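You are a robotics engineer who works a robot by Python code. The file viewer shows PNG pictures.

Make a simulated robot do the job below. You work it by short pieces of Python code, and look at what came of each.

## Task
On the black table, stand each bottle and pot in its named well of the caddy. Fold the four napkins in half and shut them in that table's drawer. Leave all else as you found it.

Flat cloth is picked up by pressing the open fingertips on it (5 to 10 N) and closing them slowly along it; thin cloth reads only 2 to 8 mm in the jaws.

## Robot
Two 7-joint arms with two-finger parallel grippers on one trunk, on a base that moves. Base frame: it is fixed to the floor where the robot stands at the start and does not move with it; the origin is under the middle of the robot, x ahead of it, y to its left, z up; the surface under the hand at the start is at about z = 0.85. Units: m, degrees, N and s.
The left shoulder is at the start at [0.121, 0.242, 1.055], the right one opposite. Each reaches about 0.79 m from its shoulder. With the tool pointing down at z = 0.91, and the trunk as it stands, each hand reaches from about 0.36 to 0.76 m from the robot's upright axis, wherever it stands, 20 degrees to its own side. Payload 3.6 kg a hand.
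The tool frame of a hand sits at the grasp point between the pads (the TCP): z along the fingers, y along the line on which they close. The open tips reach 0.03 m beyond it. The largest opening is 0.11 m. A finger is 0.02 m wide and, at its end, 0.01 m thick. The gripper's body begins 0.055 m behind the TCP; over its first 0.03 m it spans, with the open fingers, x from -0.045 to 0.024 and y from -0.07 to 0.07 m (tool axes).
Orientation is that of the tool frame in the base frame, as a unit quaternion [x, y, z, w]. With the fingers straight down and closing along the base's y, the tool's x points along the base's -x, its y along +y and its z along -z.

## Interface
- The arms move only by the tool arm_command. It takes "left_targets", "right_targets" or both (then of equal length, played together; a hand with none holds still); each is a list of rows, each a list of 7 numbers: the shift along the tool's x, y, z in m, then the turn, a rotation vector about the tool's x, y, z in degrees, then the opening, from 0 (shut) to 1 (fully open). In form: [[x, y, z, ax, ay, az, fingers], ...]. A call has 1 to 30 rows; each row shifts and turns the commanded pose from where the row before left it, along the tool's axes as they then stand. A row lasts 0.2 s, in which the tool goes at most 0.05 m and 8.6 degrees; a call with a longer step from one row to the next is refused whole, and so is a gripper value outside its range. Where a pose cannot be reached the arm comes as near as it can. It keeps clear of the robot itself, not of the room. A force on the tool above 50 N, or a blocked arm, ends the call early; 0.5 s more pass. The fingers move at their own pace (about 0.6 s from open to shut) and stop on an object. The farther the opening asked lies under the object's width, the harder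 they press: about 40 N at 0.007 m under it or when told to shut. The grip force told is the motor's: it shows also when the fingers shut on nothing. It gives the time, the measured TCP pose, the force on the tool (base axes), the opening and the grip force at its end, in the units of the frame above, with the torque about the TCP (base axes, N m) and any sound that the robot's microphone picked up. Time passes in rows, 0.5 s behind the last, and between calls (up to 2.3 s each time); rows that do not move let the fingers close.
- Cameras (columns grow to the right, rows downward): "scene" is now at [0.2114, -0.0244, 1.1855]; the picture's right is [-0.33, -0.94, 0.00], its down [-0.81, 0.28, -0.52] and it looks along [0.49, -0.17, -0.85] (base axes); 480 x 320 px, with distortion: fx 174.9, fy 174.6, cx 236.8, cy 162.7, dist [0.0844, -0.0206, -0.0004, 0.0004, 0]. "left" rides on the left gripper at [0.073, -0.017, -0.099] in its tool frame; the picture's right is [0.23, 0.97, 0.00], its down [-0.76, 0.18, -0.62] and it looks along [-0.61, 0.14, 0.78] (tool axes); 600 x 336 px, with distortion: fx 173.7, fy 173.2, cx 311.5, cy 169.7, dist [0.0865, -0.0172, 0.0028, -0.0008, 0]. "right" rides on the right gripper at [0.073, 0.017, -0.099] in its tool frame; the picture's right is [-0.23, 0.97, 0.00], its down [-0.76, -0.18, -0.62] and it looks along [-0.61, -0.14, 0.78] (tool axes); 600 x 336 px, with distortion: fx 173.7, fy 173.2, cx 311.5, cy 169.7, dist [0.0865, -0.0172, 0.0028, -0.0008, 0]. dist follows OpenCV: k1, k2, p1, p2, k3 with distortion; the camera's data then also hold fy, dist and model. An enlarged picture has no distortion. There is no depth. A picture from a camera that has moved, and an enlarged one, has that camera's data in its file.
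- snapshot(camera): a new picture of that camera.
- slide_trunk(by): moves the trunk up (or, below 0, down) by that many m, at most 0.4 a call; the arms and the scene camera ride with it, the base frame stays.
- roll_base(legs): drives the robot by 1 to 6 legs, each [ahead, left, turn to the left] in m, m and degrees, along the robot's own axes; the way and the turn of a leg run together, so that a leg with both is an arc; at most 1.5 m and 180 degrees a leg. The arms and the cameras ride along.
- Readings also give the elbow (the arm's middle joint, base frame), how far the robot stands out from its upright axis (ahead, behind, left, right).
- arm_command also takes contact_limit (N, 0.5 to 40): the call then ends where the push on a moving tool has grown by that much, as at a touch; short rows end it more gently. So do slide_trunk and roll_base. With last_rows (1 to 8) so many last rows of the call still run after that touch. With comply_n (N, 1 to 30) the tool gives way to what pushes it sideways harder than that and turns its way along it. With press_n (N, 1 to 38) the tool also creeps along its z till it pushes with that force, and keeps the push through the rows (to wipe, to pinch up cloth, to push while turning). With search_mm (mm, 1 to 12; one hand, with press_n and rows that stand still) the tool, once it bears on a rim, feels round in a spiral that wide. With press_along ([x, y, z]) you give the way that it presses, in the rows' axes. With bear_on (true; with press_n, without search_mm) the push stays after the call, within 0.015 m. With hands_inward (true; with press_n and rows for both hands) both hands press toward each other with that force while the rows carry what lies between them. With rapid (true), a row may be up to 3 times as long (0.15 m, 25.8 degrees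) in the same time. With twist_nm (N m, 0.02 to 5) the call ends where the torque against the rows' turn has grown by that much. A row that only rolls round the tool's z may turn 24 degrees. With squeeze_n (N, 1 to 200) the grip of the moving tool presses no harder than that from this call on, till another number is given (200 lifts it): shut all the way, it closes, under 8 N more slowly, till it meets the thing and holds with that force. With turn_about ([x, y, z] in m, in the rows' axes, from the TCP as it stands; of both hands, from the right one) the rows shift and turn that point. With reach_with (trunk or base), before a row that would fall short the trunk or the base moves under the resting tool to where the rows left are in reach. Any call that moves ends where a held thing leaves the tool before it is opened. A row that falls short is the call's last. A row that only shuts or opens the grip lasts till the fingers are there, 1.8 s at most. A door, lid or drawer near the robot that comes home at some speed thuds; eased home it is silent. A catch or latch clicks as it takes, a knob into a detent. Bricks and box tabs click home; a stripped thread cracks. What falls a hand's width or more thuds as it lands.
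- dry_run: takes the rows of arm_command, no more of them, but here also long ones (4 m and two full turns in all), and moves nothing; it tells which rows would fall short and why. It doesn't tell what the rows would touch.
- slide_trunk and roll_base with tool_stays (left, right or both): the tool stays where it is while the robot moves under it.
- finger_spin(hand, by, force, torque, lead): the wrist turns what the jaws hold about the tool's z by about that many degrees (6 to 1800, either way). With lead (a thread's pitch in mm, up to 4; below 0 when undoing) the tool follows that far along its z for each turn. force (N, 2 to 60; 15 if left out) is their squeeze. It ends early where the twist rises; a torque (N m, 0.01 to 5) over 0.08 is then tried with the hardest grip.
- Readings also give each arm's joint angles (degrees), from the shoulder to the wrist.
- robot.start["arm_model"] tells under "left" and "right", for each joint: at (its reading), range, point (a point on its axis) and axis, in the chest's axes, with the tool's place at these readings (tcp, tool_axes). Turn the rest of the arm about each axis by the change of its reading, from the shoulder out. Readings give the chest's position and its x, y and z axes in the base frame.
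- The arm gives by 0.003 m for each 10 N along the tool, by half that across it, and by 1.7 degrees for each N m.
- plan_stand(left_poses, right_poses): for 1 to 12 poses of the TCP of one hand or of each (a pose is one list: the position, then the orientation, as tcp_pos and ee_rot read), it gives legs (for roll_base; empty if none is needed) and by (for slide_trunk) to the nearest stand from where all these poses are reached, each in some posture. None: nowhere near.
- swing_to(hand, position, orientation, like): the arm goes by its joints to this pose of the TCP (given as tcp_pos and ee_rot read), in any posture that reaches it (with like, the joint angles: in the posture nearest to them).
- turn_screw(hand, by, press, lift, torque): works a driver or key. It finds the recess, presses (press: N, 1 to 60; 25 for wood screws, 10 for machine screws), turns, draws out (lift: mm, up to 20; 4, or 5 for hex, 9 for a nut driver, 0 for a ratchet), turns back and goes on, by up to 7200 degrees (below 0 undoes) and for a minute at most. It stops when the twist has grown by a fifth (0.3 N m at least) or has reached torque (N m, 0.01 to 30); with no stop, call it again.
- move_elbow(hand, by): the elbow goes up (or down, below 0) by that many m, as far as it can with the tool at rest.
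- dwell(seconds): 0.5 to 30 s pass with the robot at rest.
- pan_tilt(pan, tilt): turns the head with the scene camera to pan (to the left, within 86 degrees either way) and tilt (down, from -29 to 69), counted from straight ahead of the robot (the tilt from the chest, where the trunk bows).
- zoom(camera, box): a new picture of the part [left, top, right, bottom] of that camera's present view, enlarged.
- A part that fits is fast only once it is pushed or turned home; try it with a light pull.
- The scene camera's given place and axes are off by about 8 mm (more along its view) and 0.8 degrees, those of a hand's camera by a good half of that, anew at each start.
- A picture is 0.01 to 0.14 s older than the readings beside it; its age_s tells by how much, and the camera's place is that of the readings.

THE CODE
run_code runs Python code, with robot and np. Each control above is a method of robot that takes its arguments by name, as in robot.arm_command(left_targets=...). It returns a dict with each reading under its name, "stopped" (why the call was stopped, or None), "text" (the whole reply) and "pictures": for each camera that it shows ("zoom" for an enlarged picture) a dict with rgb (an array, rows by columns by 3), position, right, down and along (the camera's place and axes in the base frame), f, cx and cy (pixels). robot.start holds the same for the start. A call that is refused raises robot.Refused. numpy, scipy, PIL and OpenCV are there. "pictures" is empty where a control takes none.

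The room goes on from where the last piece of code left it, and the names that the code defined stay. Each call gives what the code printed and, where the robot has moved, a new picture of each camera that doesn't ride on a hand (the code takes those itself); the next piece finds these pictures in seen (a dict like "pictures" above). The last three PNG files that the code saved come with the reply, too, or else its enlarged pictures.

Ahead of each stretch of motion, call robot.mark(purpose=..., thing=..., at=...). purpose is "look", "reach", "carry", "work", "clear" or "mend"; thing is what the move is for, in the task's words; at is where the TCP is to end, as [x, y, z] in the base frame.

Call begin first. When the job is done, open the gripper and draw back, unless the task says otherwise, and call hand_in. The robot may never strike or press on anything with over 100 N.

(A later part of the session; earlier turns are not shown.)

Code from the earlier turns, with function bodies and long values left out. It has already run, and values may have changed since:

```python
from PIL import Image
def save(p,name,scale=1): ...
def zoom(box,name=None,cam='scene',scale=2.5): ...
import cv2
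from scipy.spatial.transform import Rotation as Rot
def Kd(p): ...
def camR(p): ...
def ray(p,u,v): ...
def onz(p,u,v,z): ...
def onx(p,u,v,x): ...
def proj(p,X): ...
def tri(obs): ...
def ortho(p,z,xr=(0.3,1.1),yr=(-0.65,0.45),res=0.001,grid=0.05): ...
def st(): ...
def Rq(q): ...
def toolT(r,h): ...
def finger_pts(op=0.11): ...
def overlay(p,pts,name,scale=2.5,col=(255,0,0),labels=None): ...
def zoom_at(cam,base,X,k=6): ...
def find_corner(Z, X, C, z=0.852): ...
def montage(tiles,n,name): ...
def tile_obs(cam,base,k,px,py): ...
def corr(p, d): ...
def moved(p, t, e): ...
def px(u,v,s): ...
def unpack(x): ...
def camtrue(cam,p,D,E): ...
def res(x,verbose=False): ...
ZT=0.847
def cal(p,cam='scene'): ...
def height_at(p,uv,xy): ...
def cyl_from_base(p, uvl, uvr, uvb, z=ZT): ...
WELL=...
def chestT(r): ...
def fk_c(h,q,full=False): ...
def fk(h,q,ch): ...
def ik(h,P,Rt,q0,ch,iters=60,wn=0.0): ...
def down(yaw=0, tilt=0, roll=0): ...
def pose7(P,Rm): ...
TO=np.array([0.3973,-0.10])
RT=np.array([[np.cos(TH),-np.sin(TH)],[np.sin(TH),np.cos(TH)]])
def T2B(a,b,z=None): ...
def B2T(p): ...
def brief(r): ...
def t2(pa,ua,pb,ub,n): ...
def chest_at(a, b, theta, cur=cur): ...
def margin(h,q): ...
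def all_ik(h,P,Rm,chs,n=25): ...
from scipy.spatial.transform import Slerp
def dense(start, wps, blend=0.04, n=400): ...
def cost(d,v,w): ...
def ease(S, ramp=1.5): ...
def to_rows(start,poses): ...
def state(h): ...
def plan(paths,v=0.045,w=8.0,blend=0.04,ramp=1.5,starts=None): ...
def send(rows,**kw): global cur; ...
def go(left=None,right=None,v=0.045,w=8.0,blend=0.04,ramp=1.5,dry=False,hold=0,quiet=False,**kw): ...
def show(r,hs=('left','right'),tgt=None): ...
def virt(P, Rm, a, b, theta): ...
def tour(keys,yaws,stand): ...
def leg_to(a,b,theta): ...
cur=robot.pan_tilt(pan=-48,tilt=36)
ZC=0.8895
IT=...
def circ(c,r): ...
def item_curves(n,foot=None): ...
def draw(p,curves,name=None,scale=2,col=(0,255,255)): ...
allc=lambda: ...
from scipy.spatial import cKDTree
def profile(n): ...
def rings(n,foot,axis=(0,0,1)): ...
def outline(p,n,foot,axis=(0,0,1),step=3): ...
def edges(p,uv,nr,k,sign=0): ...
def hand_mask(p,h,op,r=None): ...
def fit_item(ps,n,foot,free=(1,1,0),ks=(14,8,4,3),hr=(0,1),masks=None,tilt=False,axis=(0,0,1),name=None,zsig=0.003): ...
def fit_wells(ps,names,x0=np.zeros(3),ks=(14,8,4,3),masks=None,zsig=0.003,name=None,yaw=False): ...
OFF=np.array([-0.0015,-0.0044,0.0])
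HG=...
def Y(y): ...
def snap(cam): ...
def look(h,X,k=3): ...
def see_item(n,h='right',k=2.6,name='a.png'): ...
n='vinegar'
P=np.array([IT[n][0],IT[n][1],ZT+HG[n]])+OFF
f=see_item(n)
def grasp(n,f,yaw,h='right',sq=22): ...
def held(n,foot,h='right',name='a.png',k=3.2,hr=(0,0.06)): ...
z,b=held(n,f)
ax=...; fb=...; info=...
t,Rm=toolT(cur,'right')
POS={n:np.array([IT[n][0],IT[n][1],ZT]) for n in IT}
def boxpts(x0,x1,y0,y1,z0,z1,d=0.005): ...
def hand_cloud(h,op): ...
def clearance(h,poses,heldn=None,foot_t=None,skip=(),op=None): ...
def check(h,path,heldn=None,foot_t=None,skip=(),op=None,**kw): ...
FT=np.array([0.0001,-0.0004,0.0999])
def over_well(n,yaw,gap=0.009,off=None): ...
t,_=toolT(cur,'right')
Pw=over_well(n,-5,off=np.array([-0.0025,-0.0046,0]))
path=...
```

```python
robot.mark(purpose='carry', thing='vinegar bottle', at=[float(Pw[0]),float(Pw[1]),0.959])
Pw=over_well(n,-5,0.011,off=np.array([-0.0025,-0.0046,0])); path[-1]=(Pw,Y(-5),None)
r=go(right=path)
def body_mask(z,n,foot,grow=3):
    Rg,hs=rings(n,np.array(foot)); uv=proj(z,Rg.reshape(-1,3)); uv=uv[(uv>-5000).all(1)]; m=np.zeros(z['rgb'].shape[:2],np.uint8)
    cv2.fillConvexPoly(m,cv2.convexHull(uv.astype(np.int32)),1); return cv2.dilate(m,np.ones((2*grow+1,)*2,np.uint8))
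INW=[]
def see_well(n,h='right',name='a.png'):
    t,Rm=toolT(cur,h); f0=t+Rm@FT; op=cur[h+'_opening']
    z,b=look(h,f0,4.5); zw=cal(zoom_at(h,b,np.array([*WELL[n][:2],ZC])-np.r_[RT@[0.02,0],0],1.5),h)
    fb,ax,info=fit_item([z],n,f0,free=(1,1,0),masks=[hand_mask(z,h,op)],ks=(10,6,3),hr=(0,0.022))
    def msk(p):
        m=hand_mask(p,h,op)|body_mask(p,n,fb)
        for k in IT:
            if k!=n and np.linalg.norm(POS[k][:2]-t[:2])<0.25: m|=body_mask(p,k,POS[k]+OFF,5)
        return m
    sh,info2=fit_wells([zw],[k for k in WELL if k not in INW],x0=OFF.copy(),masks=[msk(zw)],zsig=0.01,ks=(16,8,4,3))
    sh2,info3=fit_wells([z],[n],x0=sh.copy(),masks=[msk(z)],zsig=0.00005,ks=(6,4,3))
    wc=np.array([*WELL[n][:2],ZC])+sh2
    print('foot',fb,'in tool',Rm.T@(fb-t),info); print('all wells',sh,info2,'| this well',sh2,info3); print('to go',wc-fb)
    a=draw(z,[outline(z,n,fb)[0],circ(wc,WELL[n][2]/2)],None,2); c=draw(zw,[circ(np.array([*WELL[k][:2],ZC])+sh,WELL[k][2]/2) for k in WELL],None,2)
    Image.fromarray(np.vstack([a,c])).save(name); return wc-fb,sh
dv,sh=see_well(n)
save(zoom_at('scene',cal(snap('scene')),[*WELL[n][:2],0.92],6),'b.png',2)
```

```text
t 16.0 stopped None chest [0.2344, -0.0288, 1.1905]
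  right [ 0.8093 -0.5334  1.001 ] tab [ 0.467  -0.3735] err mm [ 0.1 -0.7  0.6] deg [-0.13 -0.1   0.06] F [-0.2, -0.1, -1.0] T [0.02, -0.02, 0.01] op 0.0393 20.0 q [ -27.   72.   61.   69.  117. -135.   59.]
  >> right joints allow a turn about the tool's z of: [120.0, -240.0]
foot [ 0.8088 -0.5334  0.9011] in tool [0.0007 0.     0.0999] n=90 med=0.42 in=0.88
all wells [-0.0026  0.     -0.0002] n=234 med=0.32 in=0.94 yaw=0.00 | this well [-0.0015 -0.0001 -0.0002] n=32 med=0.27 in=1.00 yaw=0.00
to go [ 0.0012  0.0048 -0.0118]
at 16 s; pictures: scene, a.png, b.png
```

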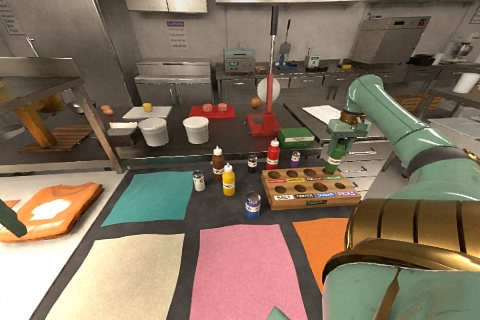

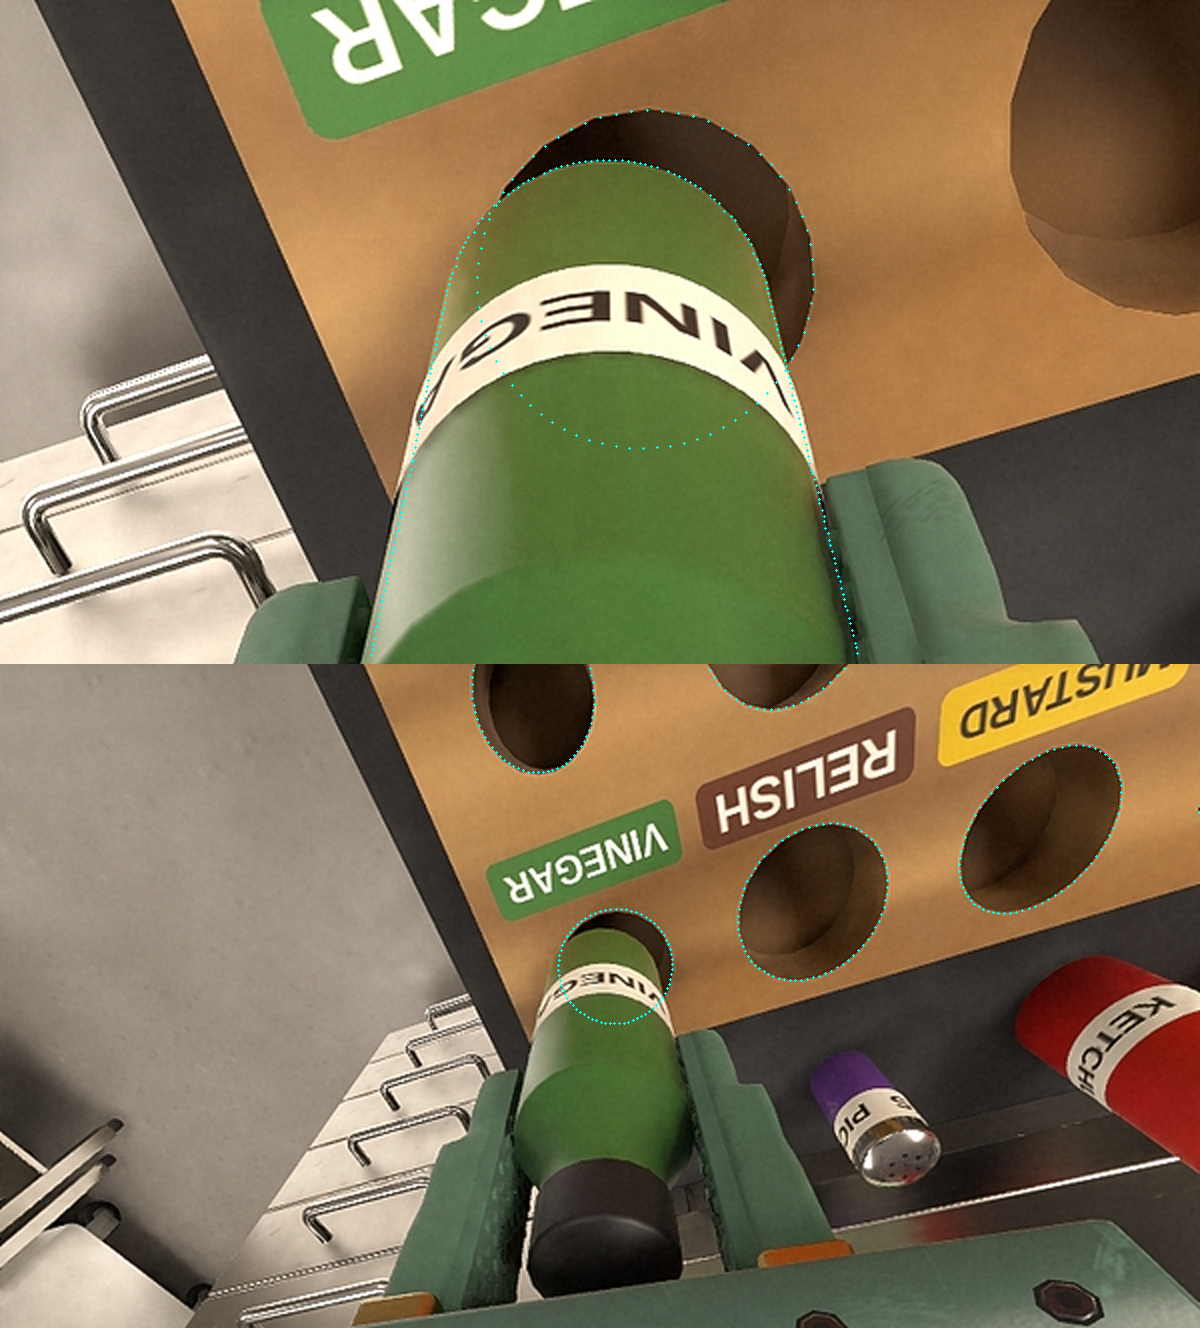

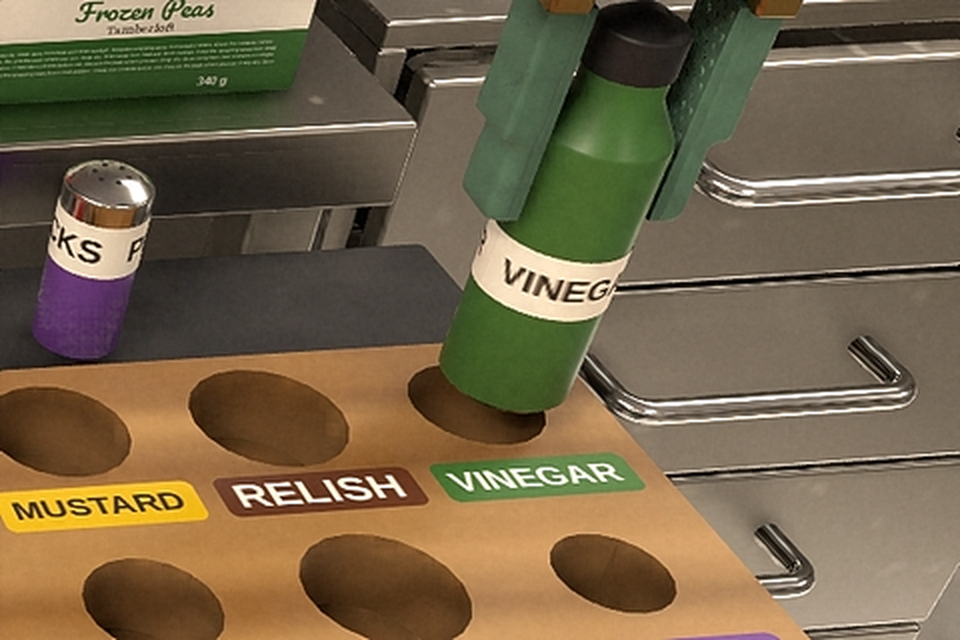

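```python
def insert(n,dv,h='right',depth=0.0305,cl=5):
    t,Rm=toolT(cur,h); tot=-dv[2]+depth+0.0015
    ps=[t+np.r_[dv[:2]*0.8,-0.002],t+np.r_[dv[:2],-0.005]]; z=0.005
    m=int(np.ceil((tot-z)/0.005))
    ps+=[t+np.r_[dv[:2],-(z+(tot-z)*(i+1)/m)] for i in range(m)]
    rows=to_rows((t,Rm),[(p,Rm,0.0) for p in ps])
    r=send({h:rows},contact_limit=cl); show(r,[h]); t2_,_=toolT(r,h); d=t2_-t
    print('moved',d,'foot depth in the well',-(d[2]-dv[2])); return -(d[2]-dv[2])
dep=insert(n,dv)
z,b=look('right',np.array([*WELL[n][:2],ZC]),4); save(z,'a.png',2)
```

```text
t 18.7 stopped stopped in row 10 (right hand): the force on the tool changed by as much as was asked; the commanded pose now lies on the row's line, as far along as the tool got chest [0.2343, -0.0287, 1.1905]
  right [ 0.8104 -0.5284  0.9608] tab [ 0.4674 -0.3684]  F [-0.1, -0.1, -0.6] T [-0.02, 0.02, 0.0] op 0.0393 20.1 q [ -24.   70.   54.   70.  111. -126.   54.]
  >> right joints allow a turn about the tool's z of: [120.0, -240.0]
  >> stopped in row 10 (right hand): the force on the tool changed by as much as was asked; the commanded pose now lies on the row's line, as far along as the tool got
moved [ 0.0011  0.005  -0.0402] foot depth in the well 0.028415094380037975
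at 19 s; pictures: scene, a.png
```

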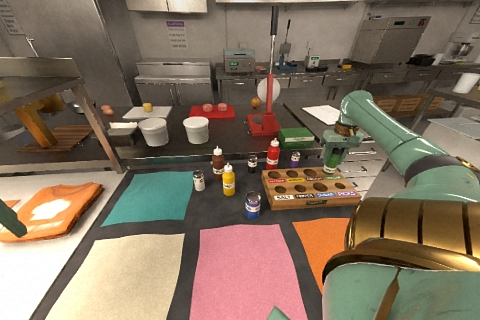

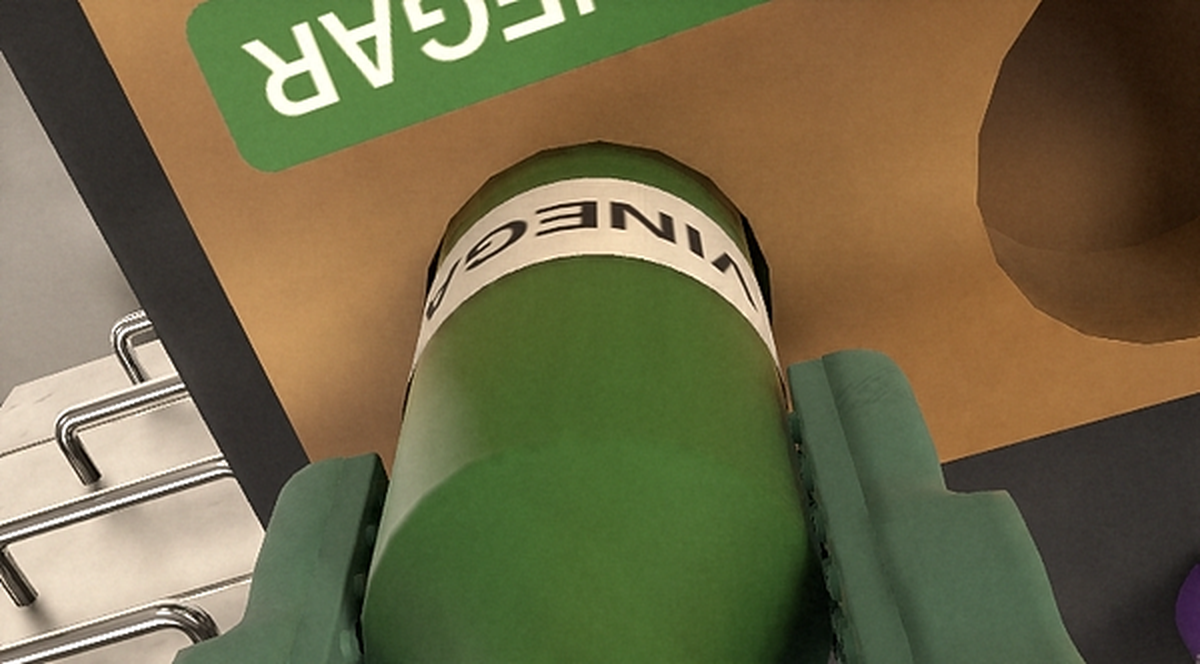

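```python
def release_and_reach(n,nxt,yaw,via=None,h='right',hover=0.045,top=None,off=None,dry=False,extra=0.013):
    global OFF
    t,Rm=toolT(cur,h); POS[n]=np.array([*WELL[n][:2],ZT+0.012])
    if n not in INW: INW.append(n)
    o1=(2*IT[n][2]+extra)/0.11; zc=POS[n][2]+IT[n][7]+0.03+0.012
    P=np.array([IT[nxt][0],IT[nxt][1],ZT+HG[nxt]])+OFF; o2=(2*IT[nxt][2]+0.026)/0.11
    Ph=np.r_[P[:2],ZT+IT[nxt][7]+hover]; zt=max(zc+0.008,Ph[2]+0.015,top or 0)
    path=[(np.r_[t[:2],zt+0.008],None,o1,0.02)]+[(T2B(*v),None,None,0.06) for v in (via or [])]+[(np.r_[P[:2],zt],Y(yaw),o2,0.03),(Ph,Y(yaw),o2)]
    if via:
        Rs=Slerp([0,1],Rot.from_matrix([Rm,Y(yaw)]))
        for i in range(len(via)): path[1+i]=(path[1+i][0],Rs((i+1)/(len(via)+1)).as_matrix(),None,0.06)
    starts,out=plan({h:path},starts={h:(t,Rm,o1)})
    print('clearance',clearance(h,[starts[h]]+out[h]+[(P,Y(yaw),(2*IT[nxt][2]+0.018)/0.11)]))
    rows=to_rows(starts[h],out[h]); d=robot.dry_run(**{h+'_targets':rows[:30]}); print(len(rows),d['text'])
    if dry or 'every row is in reach' not in d['text']: return None
    robot.mark(purpose='clear', thing=n+(' pot' if IT[n][7]<0.1 else ' bottle'), at=[float(t[0]),float(t[1]),float(zt)])
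    send({h:[[0,0,0,0,0,0,o1]]})
    robot.mark(purpose='reach', thing=nxt+(' pot' if IT[nxt][7]<0.1 else ' bottle'), at=list(map(float,P)))
    r=send({h:rows}); show(r,[h],{h:out[h][-1]}); return r
OFF=np.array([-0.002,-0.001,0.0])
r=release_and_reach('vinegar','picks',-5,dry=True)
```

```text
clearance {'vinegar': (0.0054, 0.0), 'ketchup': (0.0273, 9.0), 'picks': (0.0091, 9.0)}
8 every row is in reach
at 19 s; pictures: scene
```

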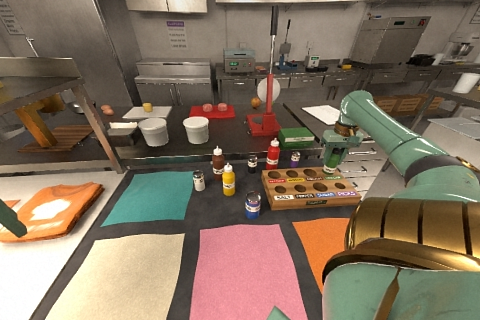

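```python
r=release_and_reach('vinegar','picks',-5)
n='picks'; f=see_item(n)
```

```text
clearance {'vinegar': (0.0054, 0.0), 'ketchup': (0.0273, 9.0), 'picks': (0.0091, 9.0)}
8 every row is in reach
t 21.4 stopped None chest [0.2343, -0.0288, 1.1906]
  right [ 0.9219 -0.4492  0.9695] tab [ 0.5671 -0.2748] err mm [0.9 0.1 0.5] deg [0.14 0.21 0.06] F [0.0, 0.0, 0.2] T [0.0, 0.02, 0.01] op 0.0563 0.1 q [-61. 107.  43.  39. 143. -94.  36.]
  >> right joints allow a turn about the tool's z of: [140.0, -210.0]
picks foot (told) [ 0.9248 -0.4546  0.8409] offset [ 0.0018 -0.0063 -0.0061] n=117 med=0.35 in=0.73
at 21 s; pictures: scene, a.png
```

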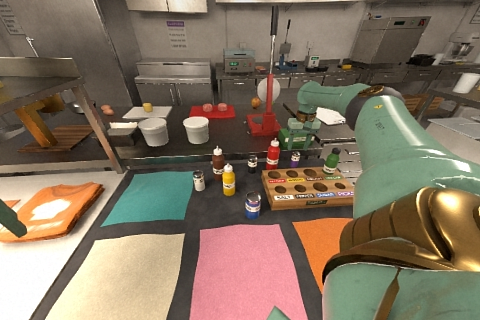

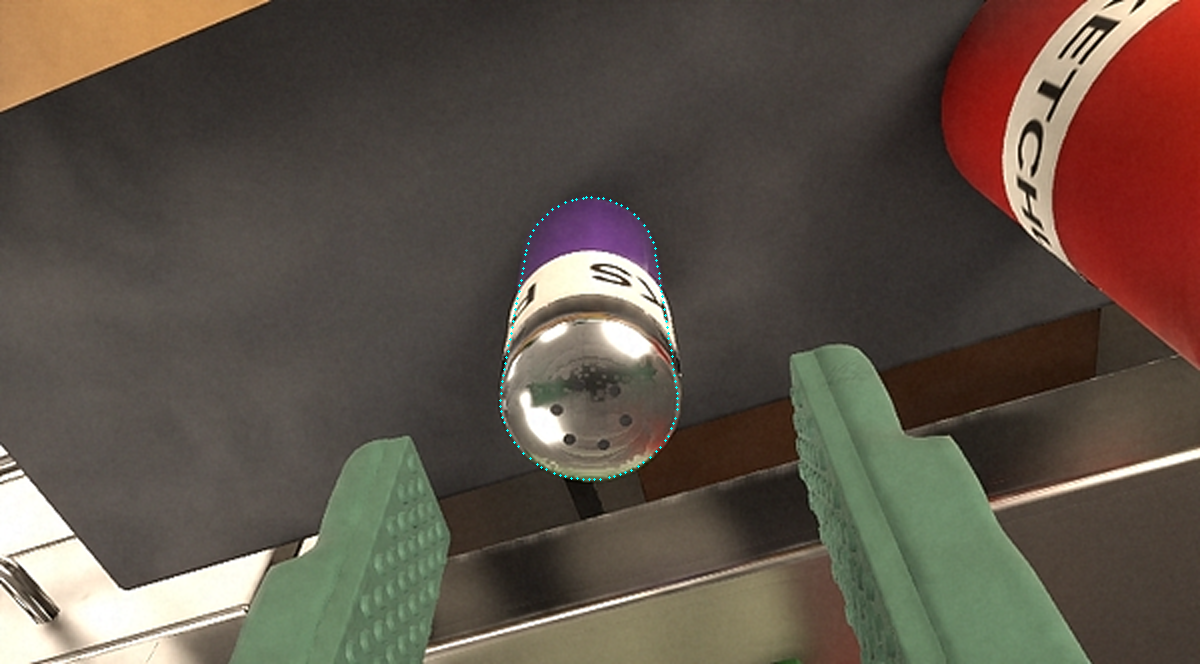

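```python
def masks_for(p,h,skip=()):
    t,_=toolT(cur,h); m=hand_mask(p,h,cur[h+'_opening'])
    for k in IT:
        if k not in skip and np.linalg.norm(POS[k][:2]-t[:2])<0.3:
            try: m|=body_mask(p,k,POS[k]+OFF,3)
            except Exception as e: pass
    return m
def off_from_wells(h='right',name=None):
    b=cal(snap(h),h)
    sh,info=fit_wells([b],[k for k in WELL if k not in INW],x0=OFF.copy(),masks=[masks_for(b,h)],zsig=0.01,ks=(8,4,2,2),name=name); print('offset from wells',sh,info); return sh
sh=off_from_wells(name='b.png')
z,b=look('right',POS[n]+[0,0,0.045],3.5); m=hand_mask(z,'right',cur['right_opening'])
keep=list(IT[n])
for rb in (0.015,0.0155,0.016):
    for dh in (-0.004,-0.002,0,0.002):
        IT[n]=list(keep); IT[n][2]=IT[n][4]=rb
        for i in (3,5,6,7): IT[n][i]+=dh
        f,ax,info=fit_item([z],n,np.r_[0.9235,-0.4535,ZT+sh[2]],free=(1,1,0),masks=[m],ks=(12,6,3)); print(rb,dh,f,info)
IT[n]=keep
```

```text
offset from wells [-0.0044 -0.0035  0.0009] n=30 med=0.09 in=1.00 yaw=0.00
0.015 -0.004 [ 0.9242 -0.453   0.8479] n=151 med=0.89 in=0.54
0.015 -0.002 [ 0.9231 -0.4531  0.8479] n=153 med=1.32 in=0.39
0.015 0 [ 0.9221 -0.4531  0.8479] n=156 med=0.86 in=0.56
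0.015 0.002 [ 0.9209 -0.4526  0.8479] n=159 med=0.98 in=0.50
0.0155 -0.004 [ 0.9236 -0.4539  0.8479] n=153 med=1.15 in=0.44
0.0155 -0.002 [ 0.9227 -0.4534  0.8479] n=156 med=0.61 in=0.67
0.0155 0 [ 0.9216 -0.4528  0.8479] n=159 med=0.80 in=0.57
0.0155 0.002 [ 0.9204 -0.4522  0.8479] n=162 med=0.58 in=0.72
0.016 -0.004 [ 0.9233 -0.4537  0.8479] n=156 med=0.49 in=0.71
0.016 -0.002 [ 0.9222 -0.4531  0.8479] n=159 med=0.92 in=0.55
0.016 0 [ 0.921  -0.4525  0.8479] n=162 med=0.58 in=0.65
0.016 0.002 [ 0.9232 -0.454   0.8479] n=165 med=0.32 in=0.71
at 21 s; pictures: b.png
```

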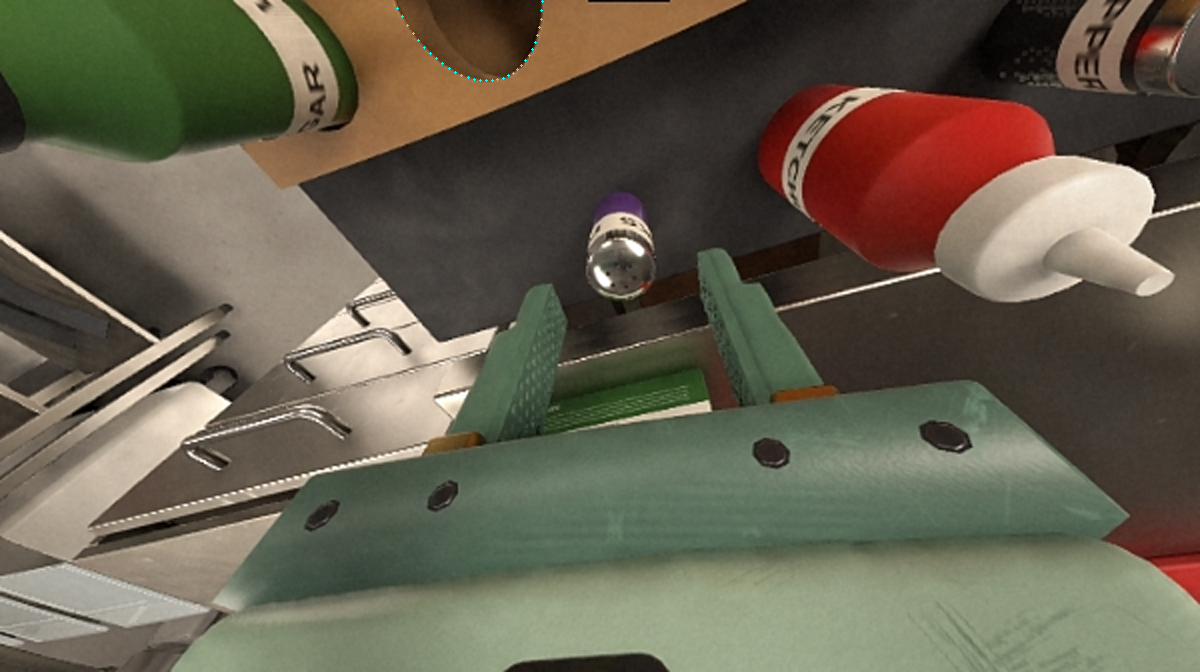

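```python
for k in('picks',):
    IT[k][6]-=0.003
f=np.array([0.9228,-0.4537,0.8475])
r=grasp(n,f,-5)
def foot_in_tool(n,f,h='right',name='a.png'):
    z,b=look(h,np.array(f)+[0,0,0.02],4)
    fb,ax,info=fit_item([z],n,f,free=(1,1,0),masks=[hand_mask(z,h,cur[h+'_opening'])],name=name,ks=(12,6,3),hr=(0,0.022))
    t,Rm=toolT(cur,h); ft=Rm.T@(fb-t); print('foot',fb,info,'in tool',ft); return ft
FT=foot_in_tool(n,f)
t,_=toolT(cur,'right'); Pw=over_well(n,-5,0.010,off=np.array([-0.002,-0.001,0]))
path=[(t+[0,0,0.072],None,None,0.02),(T2B(0.43,-0.288,t[2]+0.072),None,None,0.05),(Pw+[0,0,0.018],Y(-5),None,0.015),(Pw,Y(-5),None)]
ok=check('right',path,n,FT,op=0.032,v=0.04)
```

```text
t 23.6 stopped None chest [0.2345, -0.0287, 1.1905]
  right [ 0.9229 -0.4538  0.9241] tab [ 0.5688 -0.2792] err mm [ 0.1 -0.1 -0.4] deg [ 0.09 -0.24  0.06] F [-0.2, 0.0, 0.1] T [-0.01, -0.01, 0.0] op 0.0311 18.7 q [-68. 112.  29.  34. 158. -83.  26.]
  >> right joints allow a turn about the tool's z of: [140.0, -190.0]
foot [ 0.9241 -0.4545  0.8475] n=74 med=0.15 in=1.00 in tool [-0.0011 -0.0006  0.0766]
clearance {'vinegar': (0.0306, 6.3), 'ketchup': (0.0314, 0.0), 'caddy': (0.0101, 10.0)}
10 rows; every row is in reach
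at 24 s; pictures: scene, a.png
```

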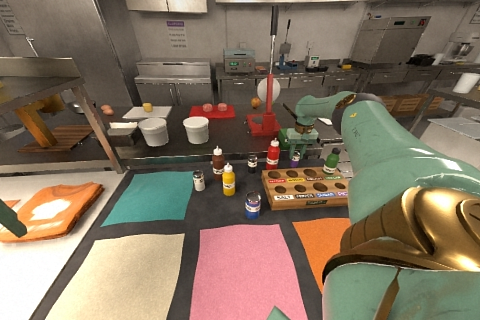

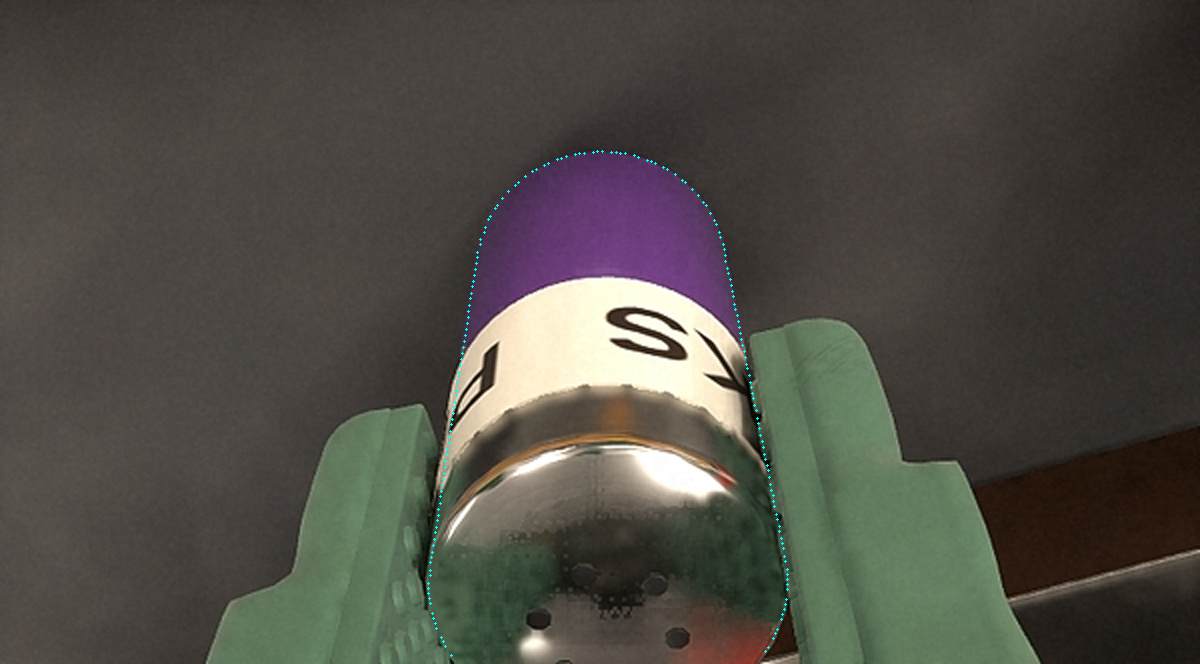

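```python
def label(n): return n+(' pot' if IT[n][7]<0.1 else ' bottle')
robot.mark(purpose='carry', thing=label(n), at=[float(Pw[0]),float(Pw[1]),float(Pw[2]-0.039)])
r=go(right=path,v=0.04)
dv,sh=see_well(n)
```

```text
t 26.1 stopped None chest [0.2343, -0.0288, 1.1906]
  right [ 0.7266 -0.5175  0.9767] tab [ 0.3829 -0.3689] err mm [-0.8  0.1  0.6] deg [ 0.21 -0.14  0.06] F [0.0, 0.1, -0.4] T [-0.01, -0.01, 0.01] op 0.0311 18.9 q [ -41.   56.   73.   93.  123. -140.   70.]
  >> right joints allow a turn about the tool's z of: [110.0, -250.0]
foot [ 0.7273 -0.5182  0.9001] in tool [-0.0007 -0.0008  0.0766] n=87 med=0.29 in=1.00
all wells [-0.0026  0.0012  0.    ] n=310 med=0.30 in=0.93 yaw=0.00 | this well [-0.0017  0.001   0.    ] n=33 med=0.23 in=1.00 yaw=0.00
to go [ 0.0013  0.0016 -0.0106]
at 26 s; pictures: scene, a.png
```

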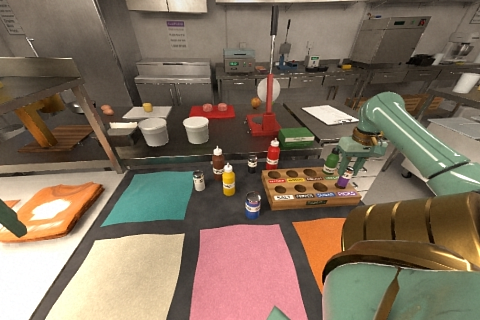

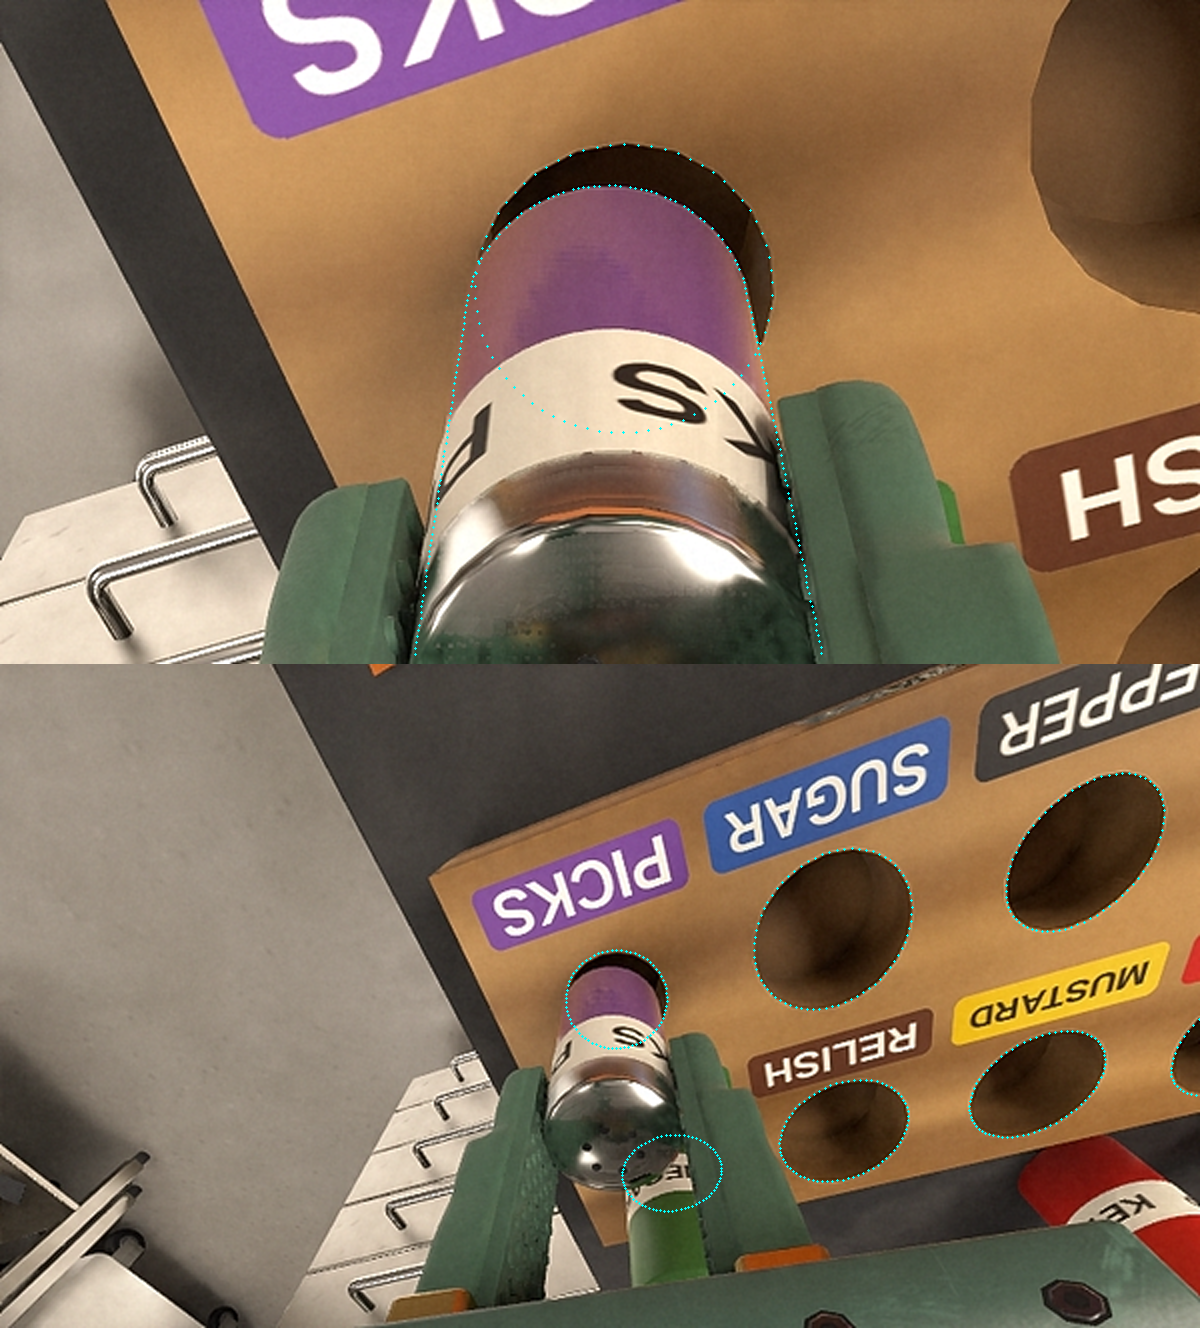

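```python
def see_item(n,h='right',k=2.8,name='a.png'):
    f0=np.array([IT[n][0],IT[n][1],ZT]); z,b=look(h,f0+OFF+[0,0,IT[n][7]*0.55],k)
    f,ax,info=fit_item([z],n,f0+OFF*[1,1,0],free=(1,1,0),masks=[hand_mask(z,h,cur[h+'_opening'])],name=name,ks=(20,12,6,3),hr=(0,IT[n][3]*0.9))
    print(n,'foot (told)',f,'offset',f-f0,info); return f
dep=insert(n,dv)
if dep>0.026:
    OFF=np.array([-0.002,-0.003,0.0])
    r=release_and_reach('picks','relish',10,via=[(0.42,-0.2,1.05)],top=1.0)
    if r: n='relish'; f=see_item(n)
```

```text
t 28.9 stopped stopped in row 10 (right hand): the force on the tool changed by as much as was asked; the commanded pose now lies on the row's line, as far along as the tool got chest [0.2341, -0.0287, 1.1904]
  right [ 0.7277 -0.5151  0.9376] tab [ 0.3837 -0.3664]  F [0.1, 0.1, -0.6] T [-0.01, 0.04, 0.01] op 0.0311 19.4 q [ -34.   53.   66.   93.  114. -137.   65.]
  >> right joints allow a turn about the tool's z of: [110.0, -250.0]
  >> stopped in row 10 (right hand): the force on the tool changed by as much as was asked; the commanded pose now lies on the row's line, as far along as the tool got
moved [ 0.0011  0.0024 -0.0391] foot depth in the well 0.028522080049436904
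clearance {'vinegar': (0.0253, 0.0), 'relish': (0.0086, 16.0), 'picks': (0.0015, 0.0), 'salt': (0.0348, 16.0), 'caddy': (0.018, 0.0)}
15 every row is in reach
t 32.9 stopped None chest [0.2339, -0.0293, 1.1928]
  right [ 0.9256 -0.1101  1.0435] tab [0.5248 0.0617] err mm [ 2.6 -1.1 -2.5] deg [-0.46  0.33 -0.25] F [-0.1, 0.1, 0.2] T [-0.02, -0.02, 0.01] op 0.0739 0.0 q [ -63.  132.   60.   58.  141. -103.   70.]
  >> right joints allow a turn about the tool's z of: [120.0, -240.0]
relish foot (told) [ 0.9308 -0.1091  0.847 ] offset [ 0.0058 -0.0031  0.    ] n=69 med=0.61 in=0.74
at 33 s; pictures: scene, a.png
```

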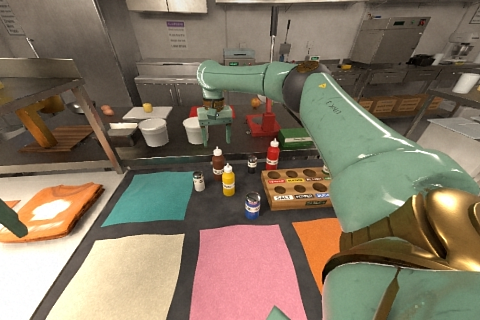

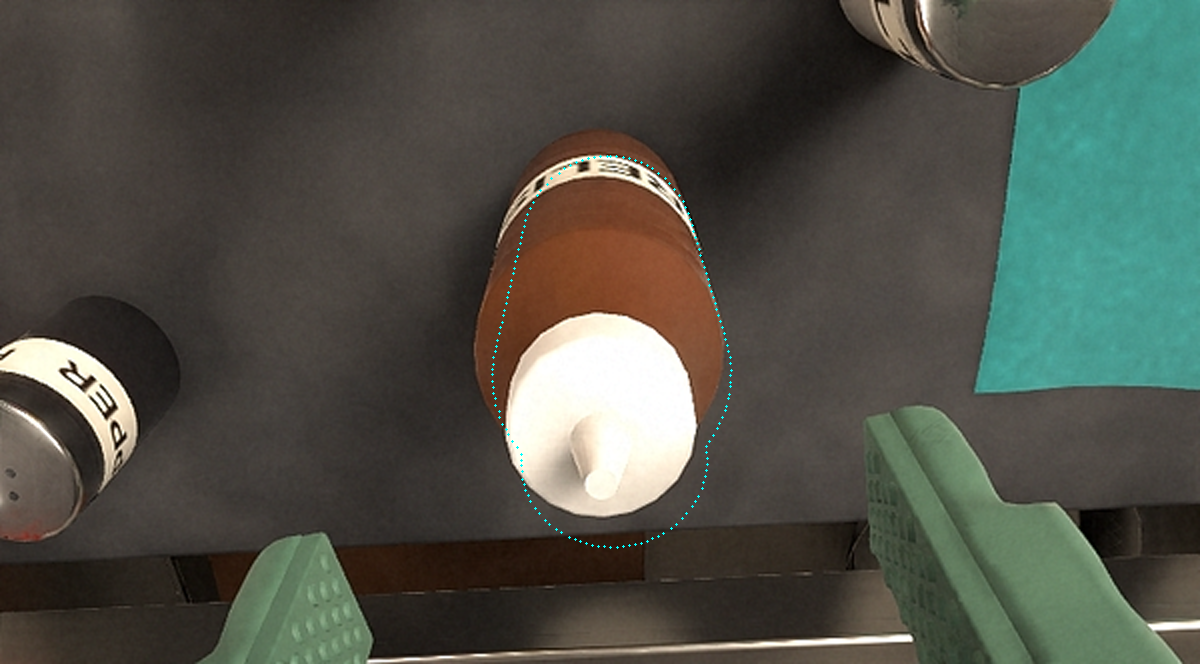

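```python
def coarse(z,n,f0,mask,rad=0.007):
    X,nr,hh=outline(z,n,f0); im=cv2.GaussianBlur(np.sqrt(z['rgb'].astype(np.float32)+8),(0,0),1.5); best=(-1,None)
    for dx in np.arange(-rad,rad+1e-6,0.0007):
        for dy in np.arange(-rad,rad+1e-6,0.0007):
            uv=proj(z,X+[dx,dy,0]); H,W=mask.shape
            a=np.clip(np.round(uv+2*nr).astype(int),0,[W-1,H-1]); b=np.clip(np.round(uv-2*nr).astype(int),0,[W-1,H-1])
            g=np.minimum(np.linalg.norm(im[a[:,1],a[:,0]]-im[b[:,1],b[:,0]],axis=1),1.5)*(mask[a[:,1],a[:,0]]==0)
            if g.mean()>best[0]: best=(g.mean(),np.array([dx,dy,0]))
    return f0+best[1]
def see_item(n,h='right',k=2.8,name='a.png'):
    f0=np.array([IT[n][0],IT[n][1],ZT]); z,b=look(h,f0+OFF+[0,0,IT[n][7]*0.55],k); m=hand_mask(z,h,cur[h+'_opening'])
    f=coarse(z,n,f0+OFF*[1,1,0],m)
    f,ax,info=fit_item([z],n,f,free=(1,1,0),masks=[m],name=name,ks=(4,3))
    print(n,'foot (told)',f,'offset',f-f0,info); return f
cur=robot.snapshot(camera='right') if False else cur
f=see_item(n)
save(zoom_at('scene',cal(snap('scene')),[0.80,-0.45,0.92],5),'b.png',2)
z,b=look('right',POS[n],3); t,Rm=toolT(cur,'right'); print(Rm.T@(snap('right')['position']-t))
```

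```text
relish foot (told) [ 0.9241 -0.1103  0.847 ] offset [-0.0009 -0.0043  0.    ] n=155 med=0.76 in=0.57
[ 0.073   0.0174 -0.0985]
at 33 s; pictures: a.png, b.png
```

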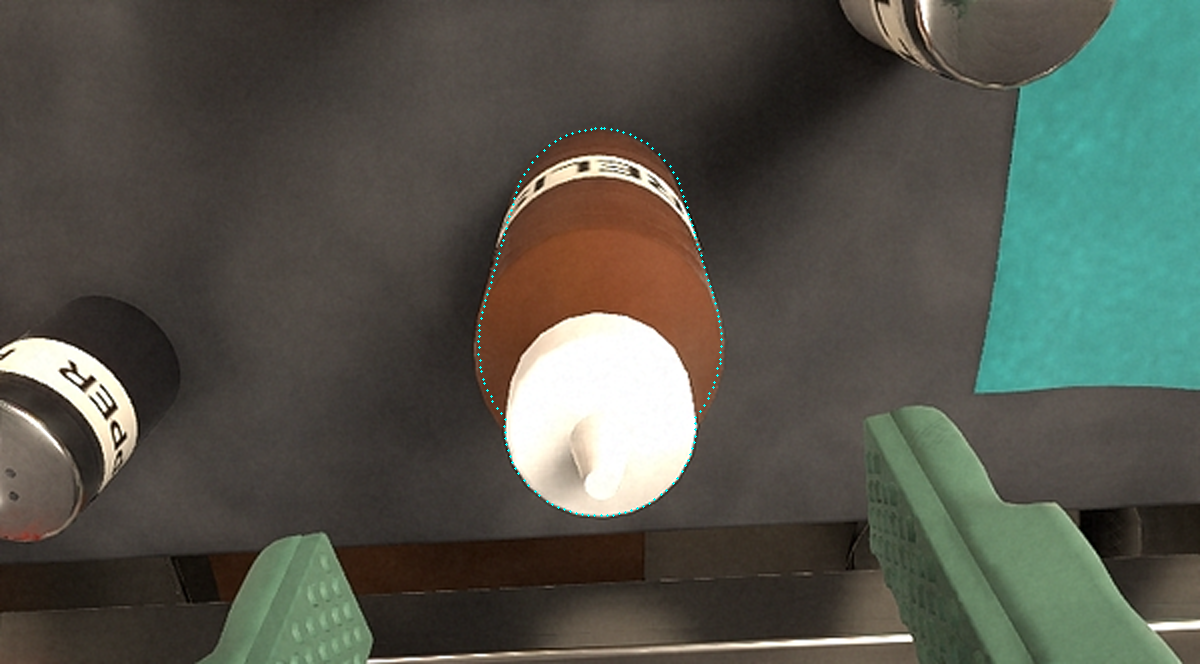

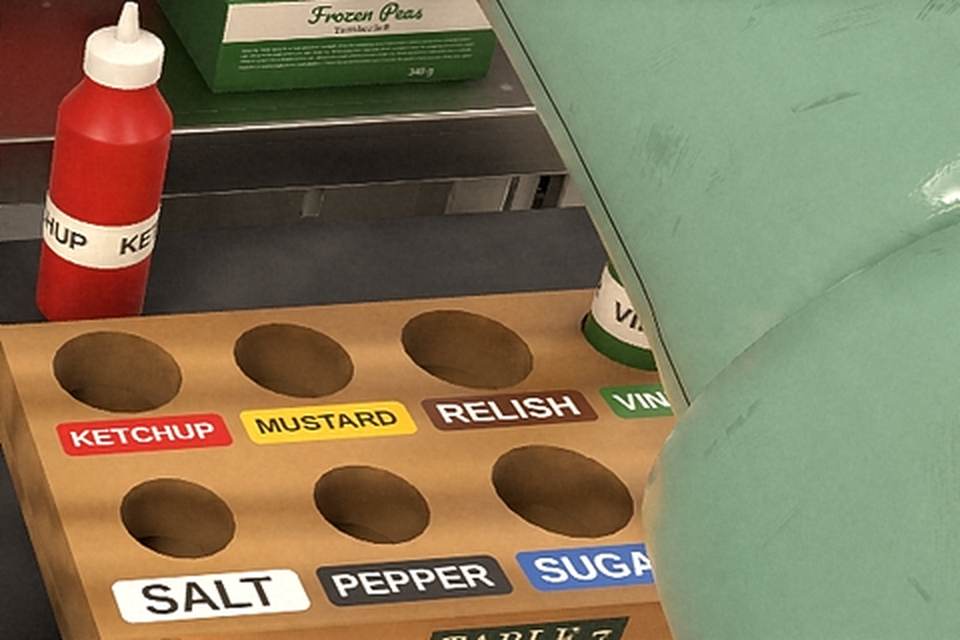

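```python
IT['relish'][3]=0.099; IT['ketchup'][3]=0.099
r=grasp(n,f,10)
FT=foot_in_tool(n,f)
t,_=toolT(cur,'right'); Pw=over_well(n,-5,0.010,off=np.array([-0.0018,-0.0003,0]))
path=[(t+[0,0,0.075],None,None,0.025),(T2B(0.505,-0.02,t[2]+0.085),Y(6),None,0.05),(T2B(0.46,-0.15,t[2]+0.08),Y(0),None,0.06),(Pw+[0,0,0.018],Y(-5),None,0.015),(Pw,Y(-5),None)]
ok=check('right',path,n,FT,op=0.048,v=0.04)
```

```text
t 35.4 stopped None chest [0.2343, -0.0286, 1.1904]
  right [ 0.9248 -0.1099  0.9537] tab [0.524  0.0618] err mm [0.7 0.4 0.7] deg [ 0.12 -0.34 -0.25] F [0.7, -0.4, 1.6] T [-0.08, -0.08, 0.01] op 0.047 19.8 q [-67. 134.  48.  60. 139. -83.  61.]
  >> right joints allow a turn about the tool's z of: [120.0, -230.0]
foot [ 0.9237 -0.111   0.847 ] n=84 med=0.28 in=0.87 in tool [ 0.0017 -0.0012  0.1067]
clearance {'vinegar': (0.0233, 13.0), 'mustard': (0.034, 3.7), 'pepper': (0.0237, 5.7), 'caddy': (0.01, 13.0)}
13 rows; every row is in reach
at 35 s; pictures: scene, a.png
```

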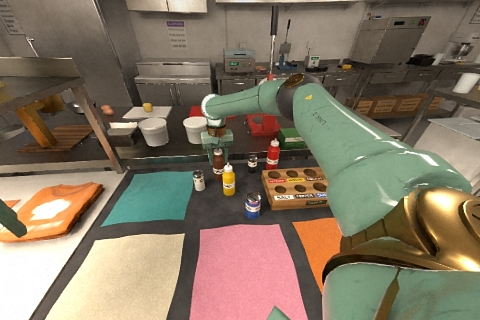

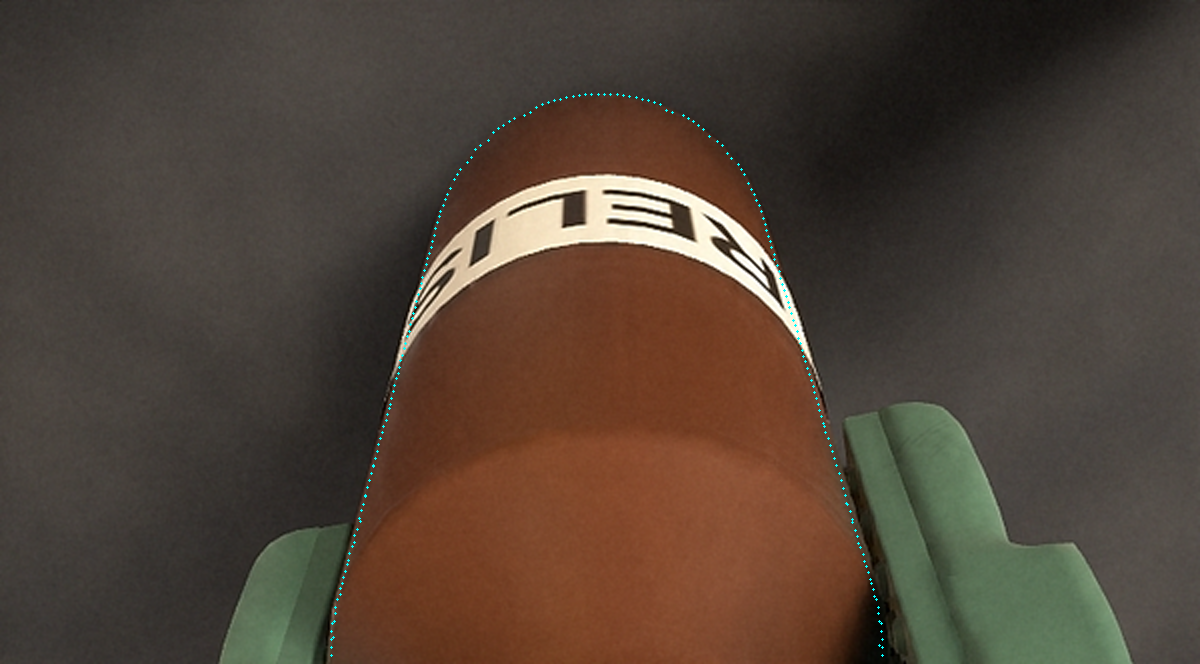

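```python
def carry(n,path,Pw,v=0.04):
    robot.mark(purpose='carry', thing=label(n), at=[float(Pw[0]),float(Pw[1]),float(Pw[2]-0.039)])
    r=go(right=path,v=v); return see_well(n)
OFF=np.array([-0.002,-0.001,0.0])
dv,sh=carry(n,path,Pw)
```

```text
t 38.6 stopped None chest [0.2343, -0.029, 1.1907]
  right [ 0.8234 -0.4567  1.0055] tab [ 0.4706 -0.2956] err mm [ 1.5 -0.2 -0.7] deg [-0.1   0.13  0.4 ] F [0.0, 0.1, -2.0] T [-0.02, 0.01, 0.01] op 0.047 19.3 q [ -20.   74.   50.   80.  123. -136.   74.]
  >> right joints allow a turn about the tool's z of: [100.0, -260.0]
foot [ 0.8209 -0.4572  0.8988] in tool [ 0.0021 -0.0008  0.1067] n=93 med=0.49 in=0.89
all wells [-0.0034 -0.0001 -0.0004] n=219 med=0.43 in=0.87 yaw=0.00 | this well [-0.0024 -0.0002 -0.0004] n=33 med=0.26 in=1.00 yaw=0.00
to go [-0.0016  0.     -0.0097]
at 39 s; pictures: scene, a.png
```

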